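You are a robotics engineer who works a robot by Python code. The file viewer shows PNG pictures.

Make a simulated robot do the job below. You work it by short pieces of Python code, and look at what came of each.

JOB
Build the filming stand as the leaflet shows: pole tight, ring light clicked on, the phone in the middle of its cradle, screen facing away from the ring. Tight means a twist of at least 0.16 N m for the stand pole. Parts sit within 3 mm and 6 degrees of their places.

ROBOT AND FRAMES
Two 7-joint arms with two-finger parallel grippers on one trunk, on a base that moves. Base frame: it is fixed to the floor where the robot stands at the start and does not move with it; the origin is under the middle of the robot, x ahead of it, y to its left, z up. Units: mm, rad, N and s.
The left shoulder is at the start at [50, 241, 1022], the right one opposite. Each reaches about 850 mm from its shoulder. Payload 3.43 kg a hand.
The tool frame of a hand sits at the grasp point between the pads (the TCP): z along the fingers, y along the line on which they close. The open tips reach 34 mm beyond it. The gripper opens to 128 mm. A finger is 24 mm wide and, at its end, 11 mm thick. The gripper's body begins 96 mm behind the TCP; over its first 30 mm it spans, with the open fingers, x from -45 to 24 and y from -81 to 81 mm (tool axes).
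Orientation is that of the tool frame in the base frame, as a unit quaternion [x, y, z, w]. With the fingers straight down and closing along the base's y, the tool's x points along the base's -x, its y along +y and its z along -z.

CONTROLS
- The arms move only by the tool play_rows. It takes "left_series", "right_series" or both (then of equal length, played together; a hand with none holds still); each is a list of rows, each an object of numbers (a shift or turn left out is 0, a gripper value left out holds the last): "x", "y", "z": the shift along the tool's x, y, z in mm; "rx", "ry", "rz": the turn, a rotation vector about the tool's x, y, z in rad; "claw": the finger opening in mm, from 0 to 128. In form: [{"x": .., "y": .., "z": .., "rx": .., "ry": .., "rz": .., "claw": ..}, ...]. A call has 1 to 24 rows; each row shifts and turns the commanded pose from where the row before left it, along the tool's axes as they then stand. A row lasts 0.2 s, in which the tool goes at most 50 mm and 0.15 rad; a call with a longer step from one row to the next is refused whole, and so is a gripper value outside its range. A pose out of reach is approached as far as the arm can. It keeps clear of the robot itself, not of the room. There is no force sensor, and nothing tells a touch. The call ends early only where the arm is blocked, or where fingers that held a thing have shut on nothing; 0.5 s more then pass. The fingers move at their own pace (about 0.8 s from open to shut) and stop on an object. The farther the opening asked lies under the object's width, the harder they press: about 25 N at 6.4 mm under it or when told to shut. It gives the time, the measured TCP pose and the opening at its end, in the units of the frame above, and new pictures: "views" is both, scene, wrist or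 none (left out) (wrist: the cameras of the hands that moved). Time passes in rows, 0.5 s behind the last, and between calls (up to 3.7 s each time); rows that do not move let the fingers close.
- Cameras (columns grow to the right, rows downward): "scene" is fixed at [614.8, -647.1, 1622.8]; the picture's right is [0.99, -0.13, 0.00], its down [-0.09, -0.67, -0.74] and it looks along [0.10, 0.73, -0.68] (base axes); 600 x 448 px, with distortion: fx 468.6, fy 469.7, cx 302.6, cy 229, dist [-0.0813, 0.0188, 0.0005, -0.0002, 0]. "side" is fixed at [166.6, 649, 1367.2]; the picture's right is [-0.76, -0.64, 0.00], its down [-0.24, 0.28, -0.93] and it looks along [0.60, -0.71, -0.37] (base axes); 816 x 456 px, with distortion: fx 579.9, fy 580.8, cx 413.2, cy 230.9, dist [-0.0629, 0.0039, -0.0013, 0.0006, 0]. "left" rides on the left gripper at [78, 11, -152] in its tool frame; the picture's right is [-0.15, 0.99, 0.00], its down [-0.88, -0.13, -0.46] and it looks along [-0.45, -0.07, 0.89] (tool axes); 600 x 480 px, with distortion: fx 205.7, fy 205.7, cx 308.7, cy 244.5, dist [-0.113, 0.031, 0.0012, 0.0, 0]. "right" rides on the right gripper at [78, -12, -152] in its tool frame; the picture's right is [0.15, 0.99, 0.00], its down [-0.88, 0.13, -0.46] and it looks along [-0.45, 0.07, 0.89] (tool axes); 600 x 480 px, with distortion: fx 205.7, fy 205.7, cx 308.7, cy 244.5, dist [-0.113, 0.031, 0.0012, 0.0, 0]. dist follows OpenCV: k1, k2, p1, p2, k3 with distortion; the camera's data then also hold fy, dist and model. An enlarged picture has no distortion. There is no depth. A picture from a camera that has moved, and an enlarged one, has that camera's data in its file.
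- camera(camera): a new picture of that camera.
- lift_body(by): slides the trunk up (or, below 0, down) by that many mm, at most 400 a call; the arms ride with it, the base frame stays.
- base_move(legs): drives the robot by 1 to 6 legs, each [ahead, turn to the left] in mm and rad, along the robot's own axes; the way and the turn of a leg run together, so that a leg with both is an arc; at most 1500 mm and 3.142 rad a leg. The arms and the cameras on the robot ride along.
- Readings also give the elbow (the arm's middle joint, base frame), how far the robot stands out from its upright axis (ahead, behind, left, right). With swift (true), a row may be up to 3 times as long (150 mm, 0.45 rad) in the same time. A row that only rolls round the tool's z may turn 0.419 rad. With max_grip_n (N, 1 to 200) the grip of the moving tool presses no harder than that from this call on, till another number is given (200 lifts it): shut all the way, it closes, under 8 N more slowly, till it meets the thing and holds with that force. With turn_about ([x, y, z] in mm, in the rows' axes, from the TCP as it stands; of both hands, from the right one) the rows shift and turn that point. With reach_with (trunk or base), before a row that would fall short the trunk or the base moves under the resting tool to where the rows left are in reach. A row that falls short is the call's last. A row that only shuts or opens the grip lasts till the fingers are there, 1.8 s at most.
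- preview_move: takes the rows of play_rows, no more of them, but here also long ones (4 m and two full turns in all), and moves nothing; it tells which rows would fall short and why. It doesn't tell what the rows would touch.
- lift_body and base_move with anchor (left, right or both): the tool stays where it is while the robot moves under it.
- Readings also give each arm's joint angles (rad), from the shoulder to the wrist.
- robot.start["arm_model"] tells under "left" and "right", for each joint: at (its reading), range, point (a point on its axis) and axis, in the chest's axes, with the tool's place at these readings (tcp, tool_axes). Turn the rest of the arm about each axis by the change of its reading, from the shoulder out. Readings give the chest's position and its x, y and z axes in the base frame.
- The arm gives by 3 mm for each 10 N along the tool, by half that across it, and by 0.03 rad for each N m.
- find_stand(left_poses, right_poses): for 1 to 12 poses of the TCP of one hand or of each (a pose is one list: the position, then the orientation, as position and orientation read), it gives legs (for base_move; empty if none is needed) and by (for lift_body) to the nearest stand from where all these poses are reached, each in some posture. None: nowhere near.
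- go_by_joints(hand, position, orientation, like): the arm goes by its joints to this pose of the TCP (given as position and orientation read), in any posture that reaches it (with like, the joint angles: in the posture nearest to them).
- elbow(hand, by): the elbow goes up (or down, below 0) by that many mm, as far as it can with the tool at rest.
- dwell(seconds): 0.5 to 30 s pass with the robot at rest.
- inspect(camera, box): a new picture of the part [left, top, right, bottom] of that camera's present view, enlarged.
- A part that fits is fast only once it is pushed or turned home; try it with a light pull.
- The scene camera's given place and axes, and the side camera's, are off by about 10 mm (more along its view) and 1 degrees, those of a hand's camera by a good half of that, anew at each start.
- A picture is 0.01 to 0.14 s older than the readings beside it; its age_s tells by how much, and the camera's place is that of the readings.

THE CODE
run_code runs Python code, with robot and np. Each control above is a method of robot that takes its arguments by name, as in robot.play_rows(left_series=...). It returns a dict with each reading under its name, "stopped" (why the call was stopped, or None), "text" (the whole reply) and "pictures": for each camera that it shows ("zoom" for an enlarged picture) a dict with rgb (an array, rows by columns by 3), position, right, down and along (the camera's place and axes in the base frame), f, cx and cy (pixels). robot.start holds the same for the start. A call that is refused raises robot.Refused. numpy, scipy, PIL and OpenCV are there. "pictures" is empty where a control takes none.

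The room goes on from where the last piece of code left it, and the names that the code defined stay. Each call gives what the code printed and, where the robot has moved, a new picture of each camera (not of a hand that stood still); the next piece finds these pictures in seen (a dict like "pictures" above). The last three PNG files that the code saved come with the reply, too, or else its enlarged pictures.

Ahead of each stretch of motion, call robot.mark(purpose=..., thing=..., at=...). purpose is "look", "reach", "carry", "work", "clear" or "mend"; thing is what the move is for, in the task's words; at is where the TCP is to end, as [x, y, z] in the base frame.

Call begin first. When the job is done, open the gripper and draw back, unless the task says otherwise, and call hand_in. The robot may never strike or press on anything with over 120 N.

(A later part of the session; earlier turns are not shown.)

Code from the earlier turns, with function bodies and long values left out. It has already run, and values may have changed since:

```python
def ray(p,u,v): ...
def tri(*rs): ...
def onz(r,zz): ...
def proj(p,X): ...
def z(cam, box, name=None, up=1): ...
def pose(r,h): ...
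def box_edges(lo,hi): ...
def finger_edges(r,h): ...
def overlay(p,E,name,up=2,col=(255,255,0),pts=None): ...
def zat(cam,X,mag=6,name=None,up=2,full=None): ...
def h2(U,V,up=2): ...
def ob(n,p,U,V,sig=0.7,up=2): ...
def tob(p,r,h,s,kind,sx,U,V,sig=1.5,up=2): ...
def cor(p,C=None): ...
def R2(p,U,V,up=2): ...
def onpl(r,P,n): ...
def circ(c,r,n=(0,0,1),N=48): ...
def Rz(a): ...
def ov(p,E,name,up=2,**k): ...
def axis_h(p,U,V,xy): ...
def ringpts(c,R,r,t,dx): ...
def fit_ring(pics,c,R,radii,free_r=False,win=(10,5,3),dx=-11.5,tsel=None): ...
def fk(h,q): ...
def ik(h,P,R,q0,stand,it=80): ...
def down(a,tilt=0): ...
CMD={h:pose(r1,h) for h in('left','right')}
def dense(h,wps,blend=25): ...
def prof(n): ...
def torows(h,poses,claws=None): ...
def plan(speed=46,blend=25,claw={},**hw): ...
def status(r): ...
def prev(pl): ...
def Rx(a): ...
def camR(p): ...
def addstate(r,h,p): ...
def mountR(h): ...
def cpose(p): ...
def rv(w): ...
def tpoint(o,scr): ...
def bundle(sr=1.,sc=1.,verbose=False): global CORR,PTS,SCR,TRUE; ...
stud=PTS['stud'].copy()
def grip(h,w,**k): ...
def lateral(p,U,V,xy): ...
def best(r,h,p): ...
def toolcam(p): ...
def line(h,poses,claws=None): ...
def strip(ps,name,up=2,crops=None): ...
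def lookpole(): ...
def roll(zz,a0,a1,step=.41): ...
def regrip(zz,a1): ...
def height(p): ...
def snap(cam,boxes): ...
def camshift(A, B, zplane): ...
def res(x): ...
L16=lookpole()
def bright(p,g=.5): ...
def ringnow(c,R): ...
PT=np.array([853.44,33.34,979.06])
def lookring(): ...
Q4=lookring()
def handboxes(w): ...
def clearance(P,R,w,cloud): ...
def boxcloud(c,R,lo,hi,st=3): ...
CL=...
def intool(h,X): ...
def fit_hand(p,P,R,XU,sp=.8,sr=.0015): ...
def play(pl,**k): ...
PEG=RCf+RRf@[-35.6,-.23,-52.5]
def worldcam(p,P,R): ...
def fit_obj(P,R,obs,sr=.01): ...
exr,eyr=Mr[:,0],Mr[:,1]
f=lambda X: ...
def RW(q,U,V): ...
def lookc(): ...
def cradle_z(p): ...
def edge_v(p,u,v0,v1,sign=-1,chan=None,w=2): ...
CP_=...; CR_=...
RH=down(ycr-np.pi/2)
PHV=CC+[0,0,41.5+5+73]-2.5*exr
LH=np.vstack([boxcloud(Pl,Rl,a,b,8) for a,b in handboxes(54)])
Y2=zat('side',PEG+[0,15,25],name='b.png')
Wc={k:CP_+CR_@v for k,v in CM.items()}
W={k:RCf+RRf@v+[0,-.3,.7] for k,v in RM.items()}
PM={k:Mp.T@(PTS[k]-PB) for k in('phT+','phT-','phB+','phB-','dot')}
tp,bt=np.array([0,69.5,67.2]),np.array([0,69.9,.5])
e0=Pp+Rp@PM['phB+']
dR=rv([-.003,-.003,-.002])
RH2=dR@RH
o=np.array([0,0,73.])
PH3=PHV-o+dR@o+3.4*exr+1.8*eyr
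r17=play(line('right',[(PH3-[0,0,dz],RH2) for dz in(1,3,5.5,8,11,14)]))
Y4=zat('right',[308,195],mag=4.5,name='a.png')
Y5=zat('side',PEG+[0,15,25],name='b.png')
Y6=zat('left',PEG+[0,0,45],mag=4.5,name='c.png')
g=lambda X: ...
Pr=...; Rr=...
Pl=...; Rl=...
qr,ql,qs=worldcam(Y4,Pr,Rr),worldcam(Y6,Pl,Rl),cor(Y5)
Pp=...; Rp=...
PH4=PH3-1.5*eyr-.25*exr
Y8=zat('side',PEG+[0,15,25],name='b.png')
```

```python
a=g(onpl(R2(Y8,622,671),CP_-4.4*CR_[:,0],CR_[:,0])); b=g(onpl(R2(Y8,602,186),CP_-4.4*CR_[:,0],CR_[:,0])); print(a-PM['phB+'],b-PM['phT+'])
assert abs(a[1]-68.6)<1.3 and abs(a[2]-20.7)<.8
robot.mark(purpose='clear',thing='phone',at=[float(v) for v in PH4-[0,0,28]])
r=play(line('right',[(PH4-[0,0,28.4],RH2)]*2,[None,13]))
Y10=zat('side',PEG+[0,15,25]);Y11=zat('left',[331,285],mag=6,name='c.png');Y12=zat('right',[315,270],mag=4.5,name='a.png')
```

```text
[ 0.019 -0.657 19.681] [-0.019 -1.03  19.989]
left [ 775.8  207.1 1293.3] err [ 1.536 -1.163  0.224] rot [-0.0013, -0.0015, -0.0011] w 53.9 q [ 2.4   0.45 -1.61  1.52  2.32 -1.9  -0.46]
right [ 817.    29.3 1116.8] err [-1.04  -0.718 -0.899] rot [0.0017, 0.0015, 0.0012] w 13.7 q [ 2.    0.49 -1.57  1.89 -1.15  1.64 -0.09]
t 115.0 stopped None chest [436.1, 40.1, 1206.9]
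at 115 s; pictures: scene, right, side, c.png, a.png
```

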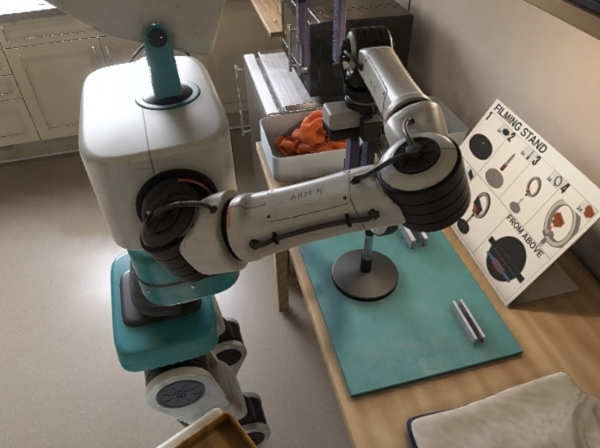

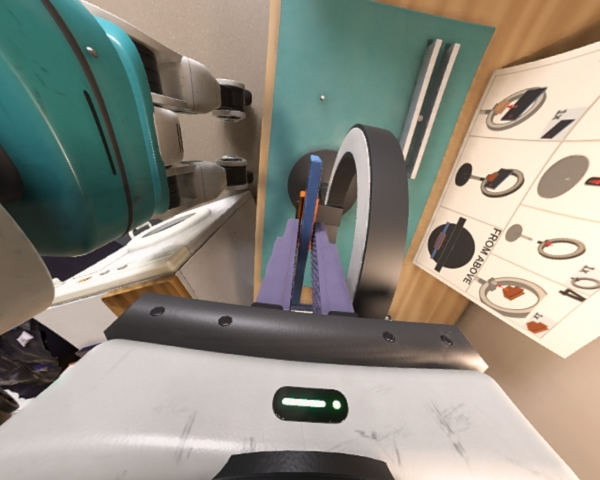

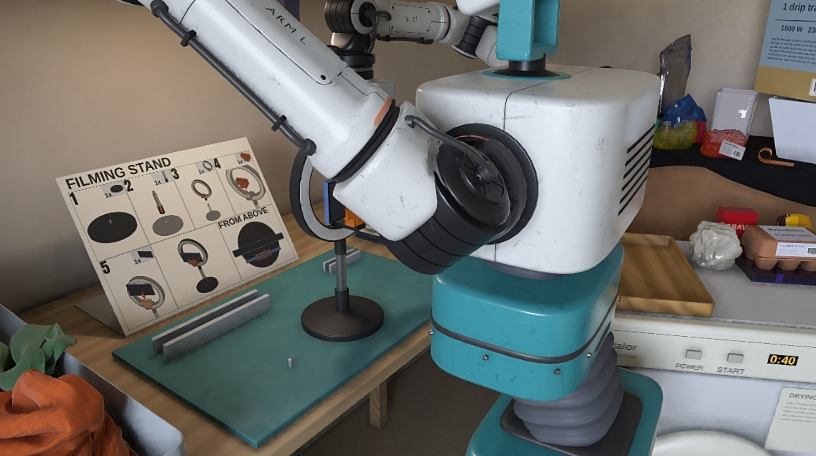

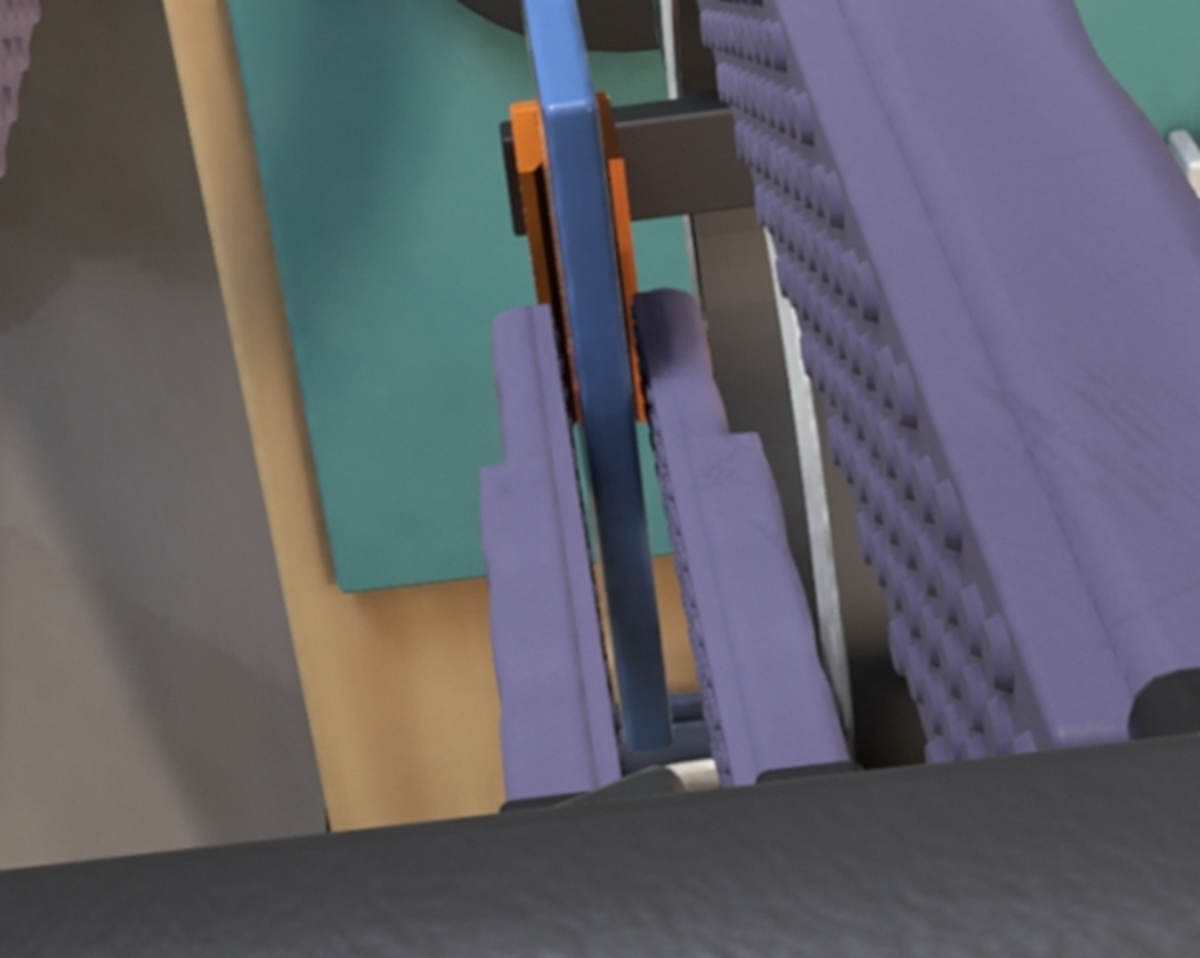

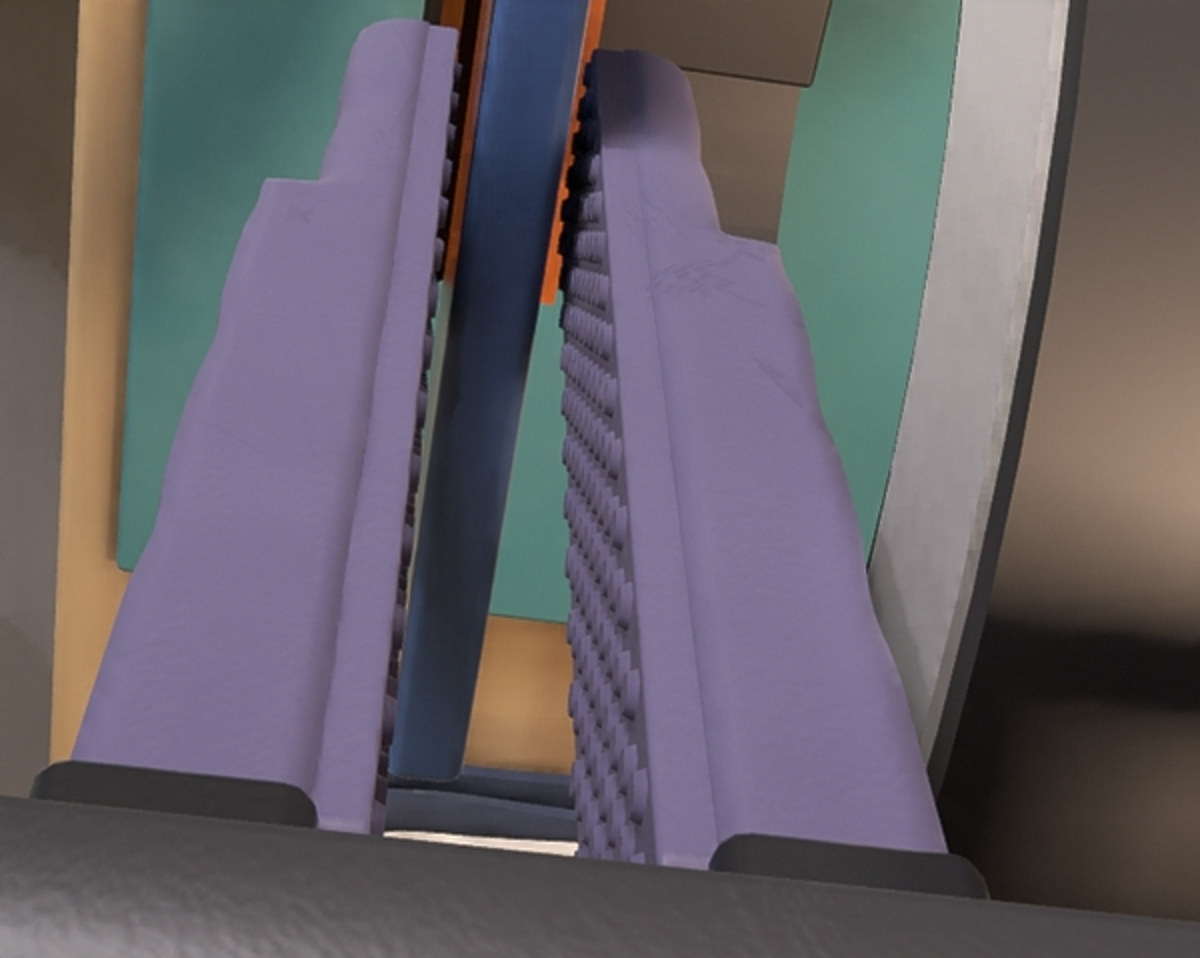

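```python
P0=CMD['right'][0].copy(); save=CMD['right']
first=[(P0+[0,0,dz]-min(dz,10)*.05*exr,RH2) for dz in(3,7,12,18,24,31,40)]
CMD['right']=first[-1]
pl=plan(speed=36,blend=20,right=[(first[-1][0]+[-24,-8,32],RH2),([780,-110,1275],down(-1.0))])
CMD['right']=save
poses=first+pl['right'][0]; cl=[None]*len(poses); k=next(i for i,(P,R) in enumerate(poses) if i>8 and clearance(P,R,80,CL['ring'])>22); cl[k]=80
pl=line('right',poses,cl); prev(pl); print([round(clearance(P,R,14 if i<k else 80,CL['ring'])) for i,(P,R) in enumerate(poses)],min(clearance(P,R,80,LH) for P,R in poses))
robot.mark(purpose='clear',thing='phone',at=[780,-110,1275])
r19=play(pl)
Z1=zat('side',PEG+[0,15,25],name='a.png');Z2=zat('left',PEG+[0,0,45],mag=4.5,name='b.png');Z3=zat('right',PEG+[0,0,20],mag=2.2,name='c.png')
```

```text
15 rows every row is in reach
[0, 0, 1, 1, 1, 1, 1, 10, 26, 37, 46, 36, 61, 79, 88] 46.96889814830815
left [ 775.7  206.9 1293.3] err [ 1.436 -1.363  0.224] rot [-0.0013, -0.0015, -0.0011] w 53.9 q [ 2.4   0.45 -1.61  1.52  2.32 -1.9  -0.46]
right [ 780.2 -111.8 1273.7] err [ 0.2 -1.8 -1.3] rot [0.007, -0.0038, 0.0011] w 79.6 q [ 2.48  0.82 -1.64  1.84 -0.78  1.95 -0.8 ]
t 118.5 stopped None chest [436.0, 40.0, 1206.9]
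at 118 s; pictures: scene, right, side, a.png, b.png, c.png
```

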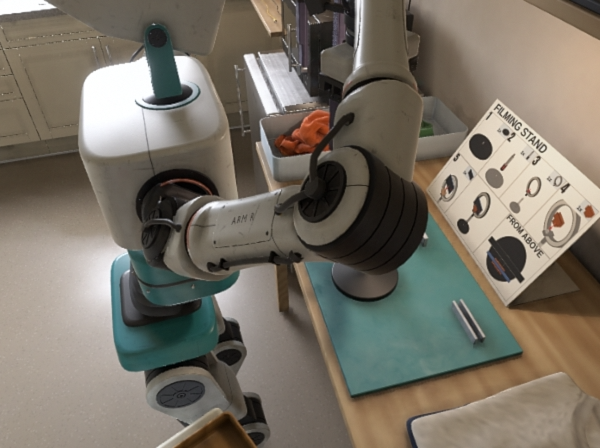

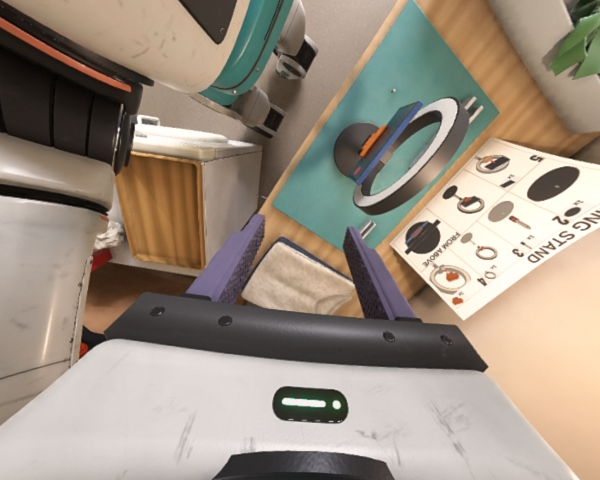

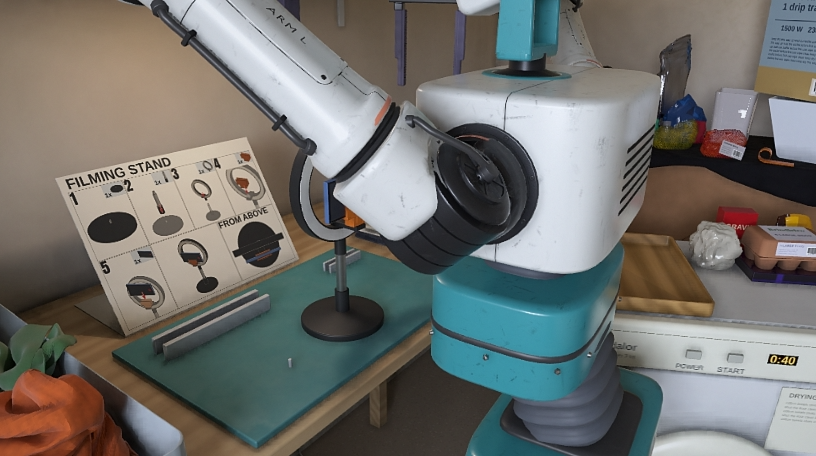

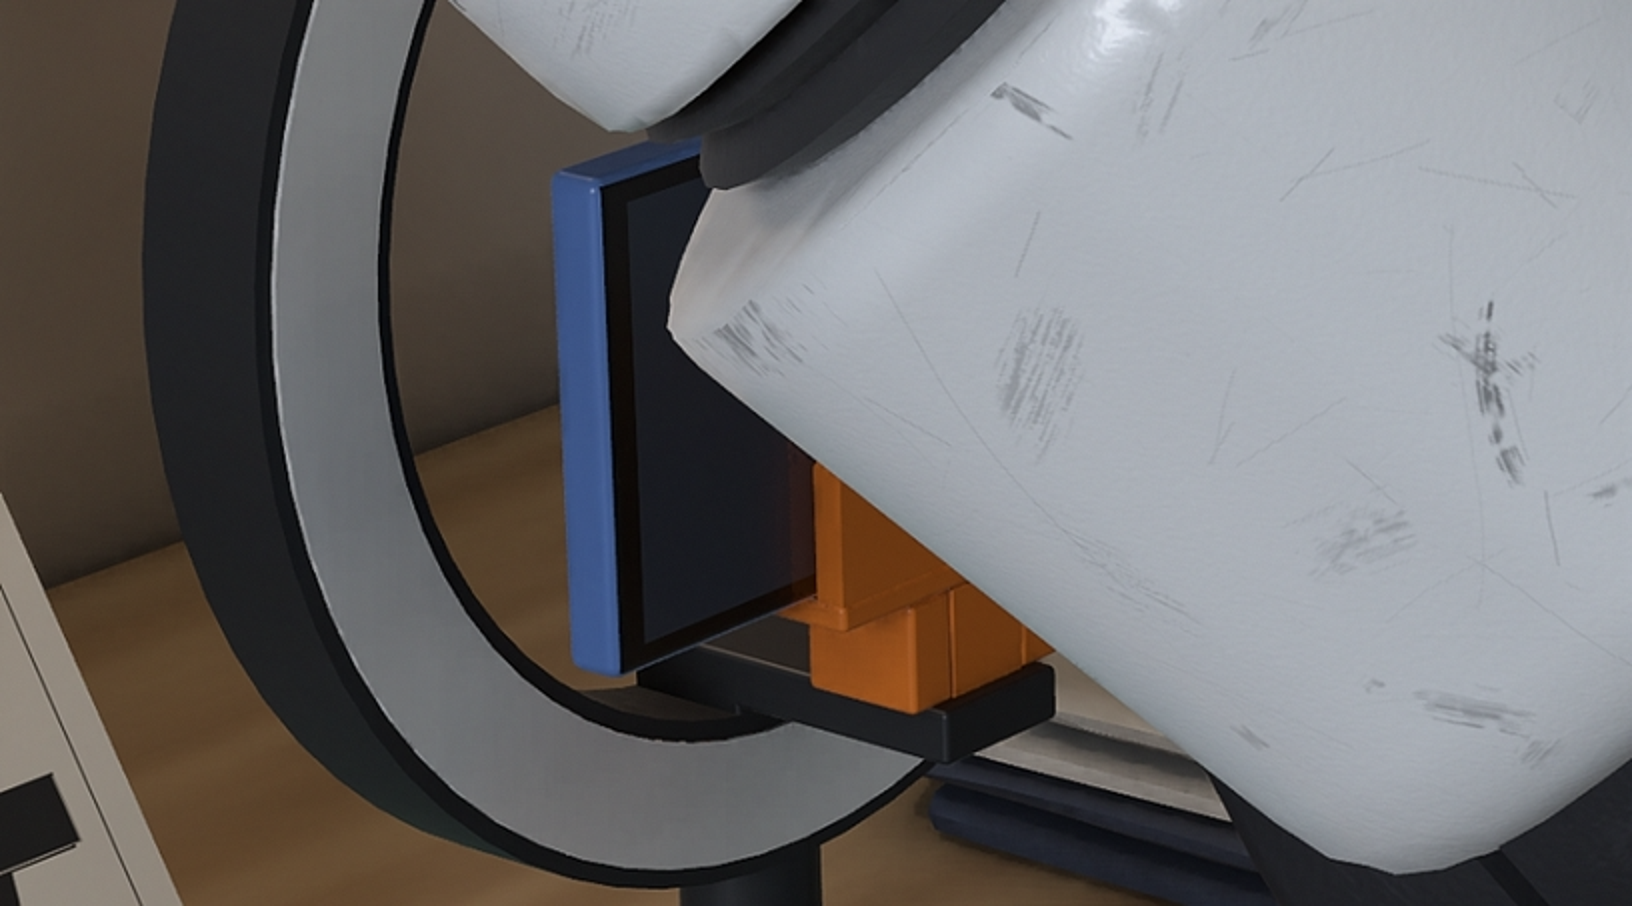

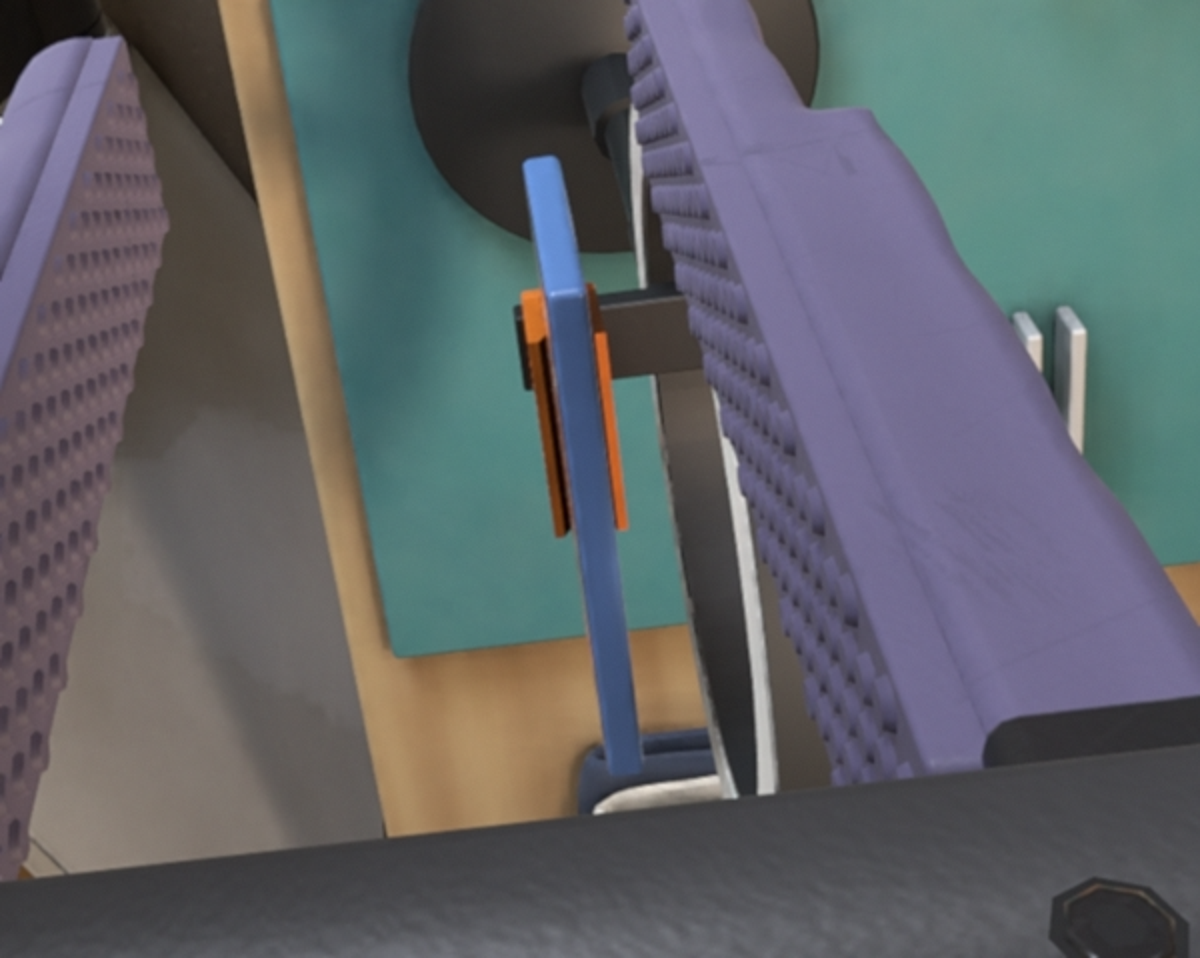

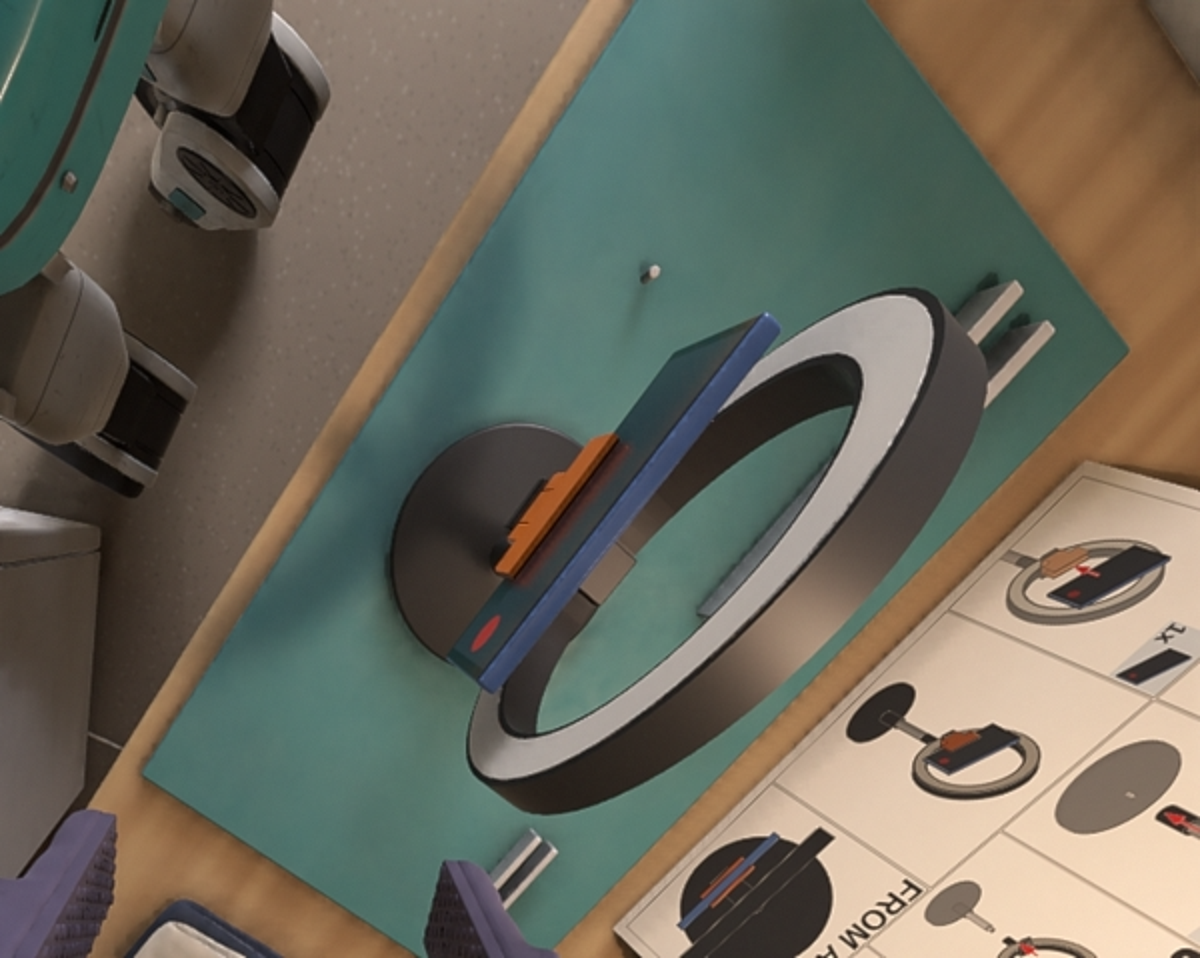

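```python
a=zat('side',[*stud[:2],910],mag=6); b=zat('side',PT,mag=6); print('pole height',height(a),'after tightening',height(L16[0]))
strip([L16[0],a,Q4[0],b],'a.png',up=2.6,crops=[(350,180,490,420)]*2+[(350,130,490,370)]*2)
q=worldcam(Z3,*best(r19,'right',Z3)); on=lambda uv,x:g(onpl(RW(q,*uv),CP_+x*CR_[:,0],CR_[:,0]))
ph=[g(onz(RW(q,*uv),CP_[2]+20.7)) for uv in((672,354),(448,656))]; cr=[g(onz(RW(q,*uv),CP_[2]+41.5)) for uv in((613,432),(511,576))]
print(ph,cr,'phone off middle',(ph[0][1]+ph[1][1]-cr[0][1]-cr[1][1])/2)
```

```text
pole height 853.94 after tightening 853.9
[array([-4.17, 67.15, 20.73]), array([ -3.18, -69.23,  20.66])] [array([-9.38, 29.68, 41.5 ]), array([ -7.35, -30.37,  41.47])] phone off middle -0.6949999999999985
at 118 s; pictures: a.png
```

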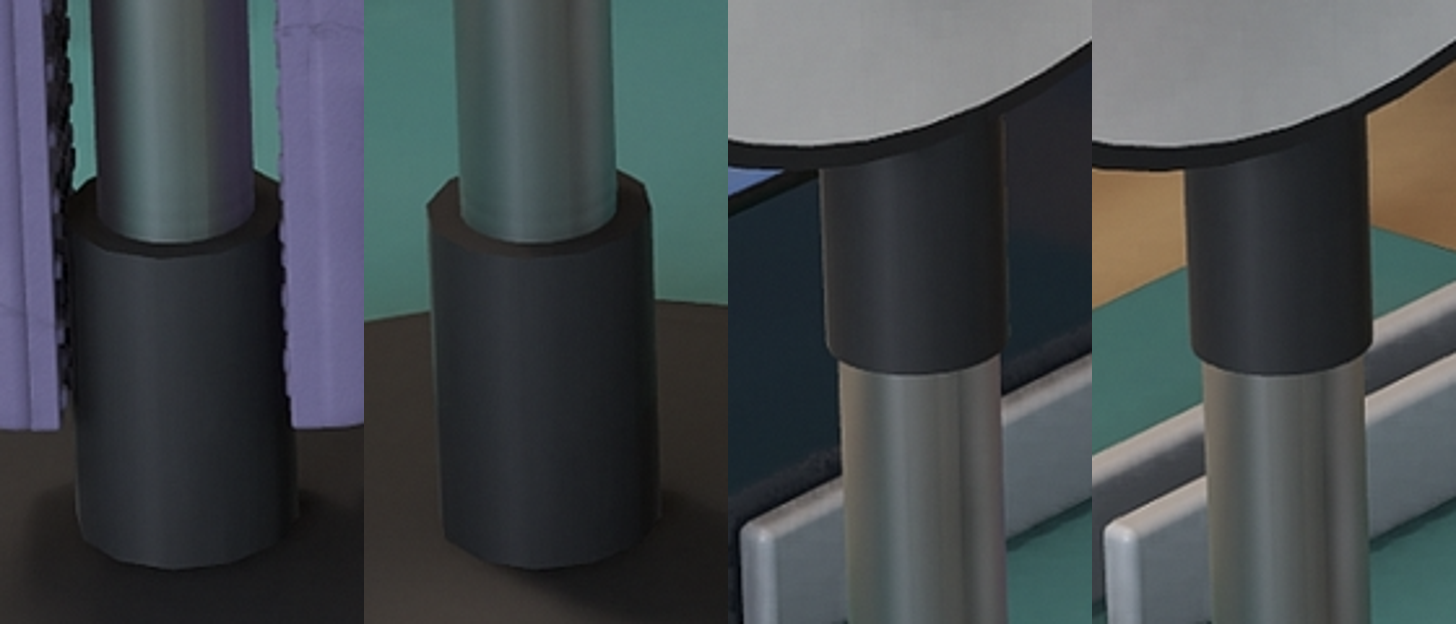

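Request:
hand_in()

```text
Handed in.
```

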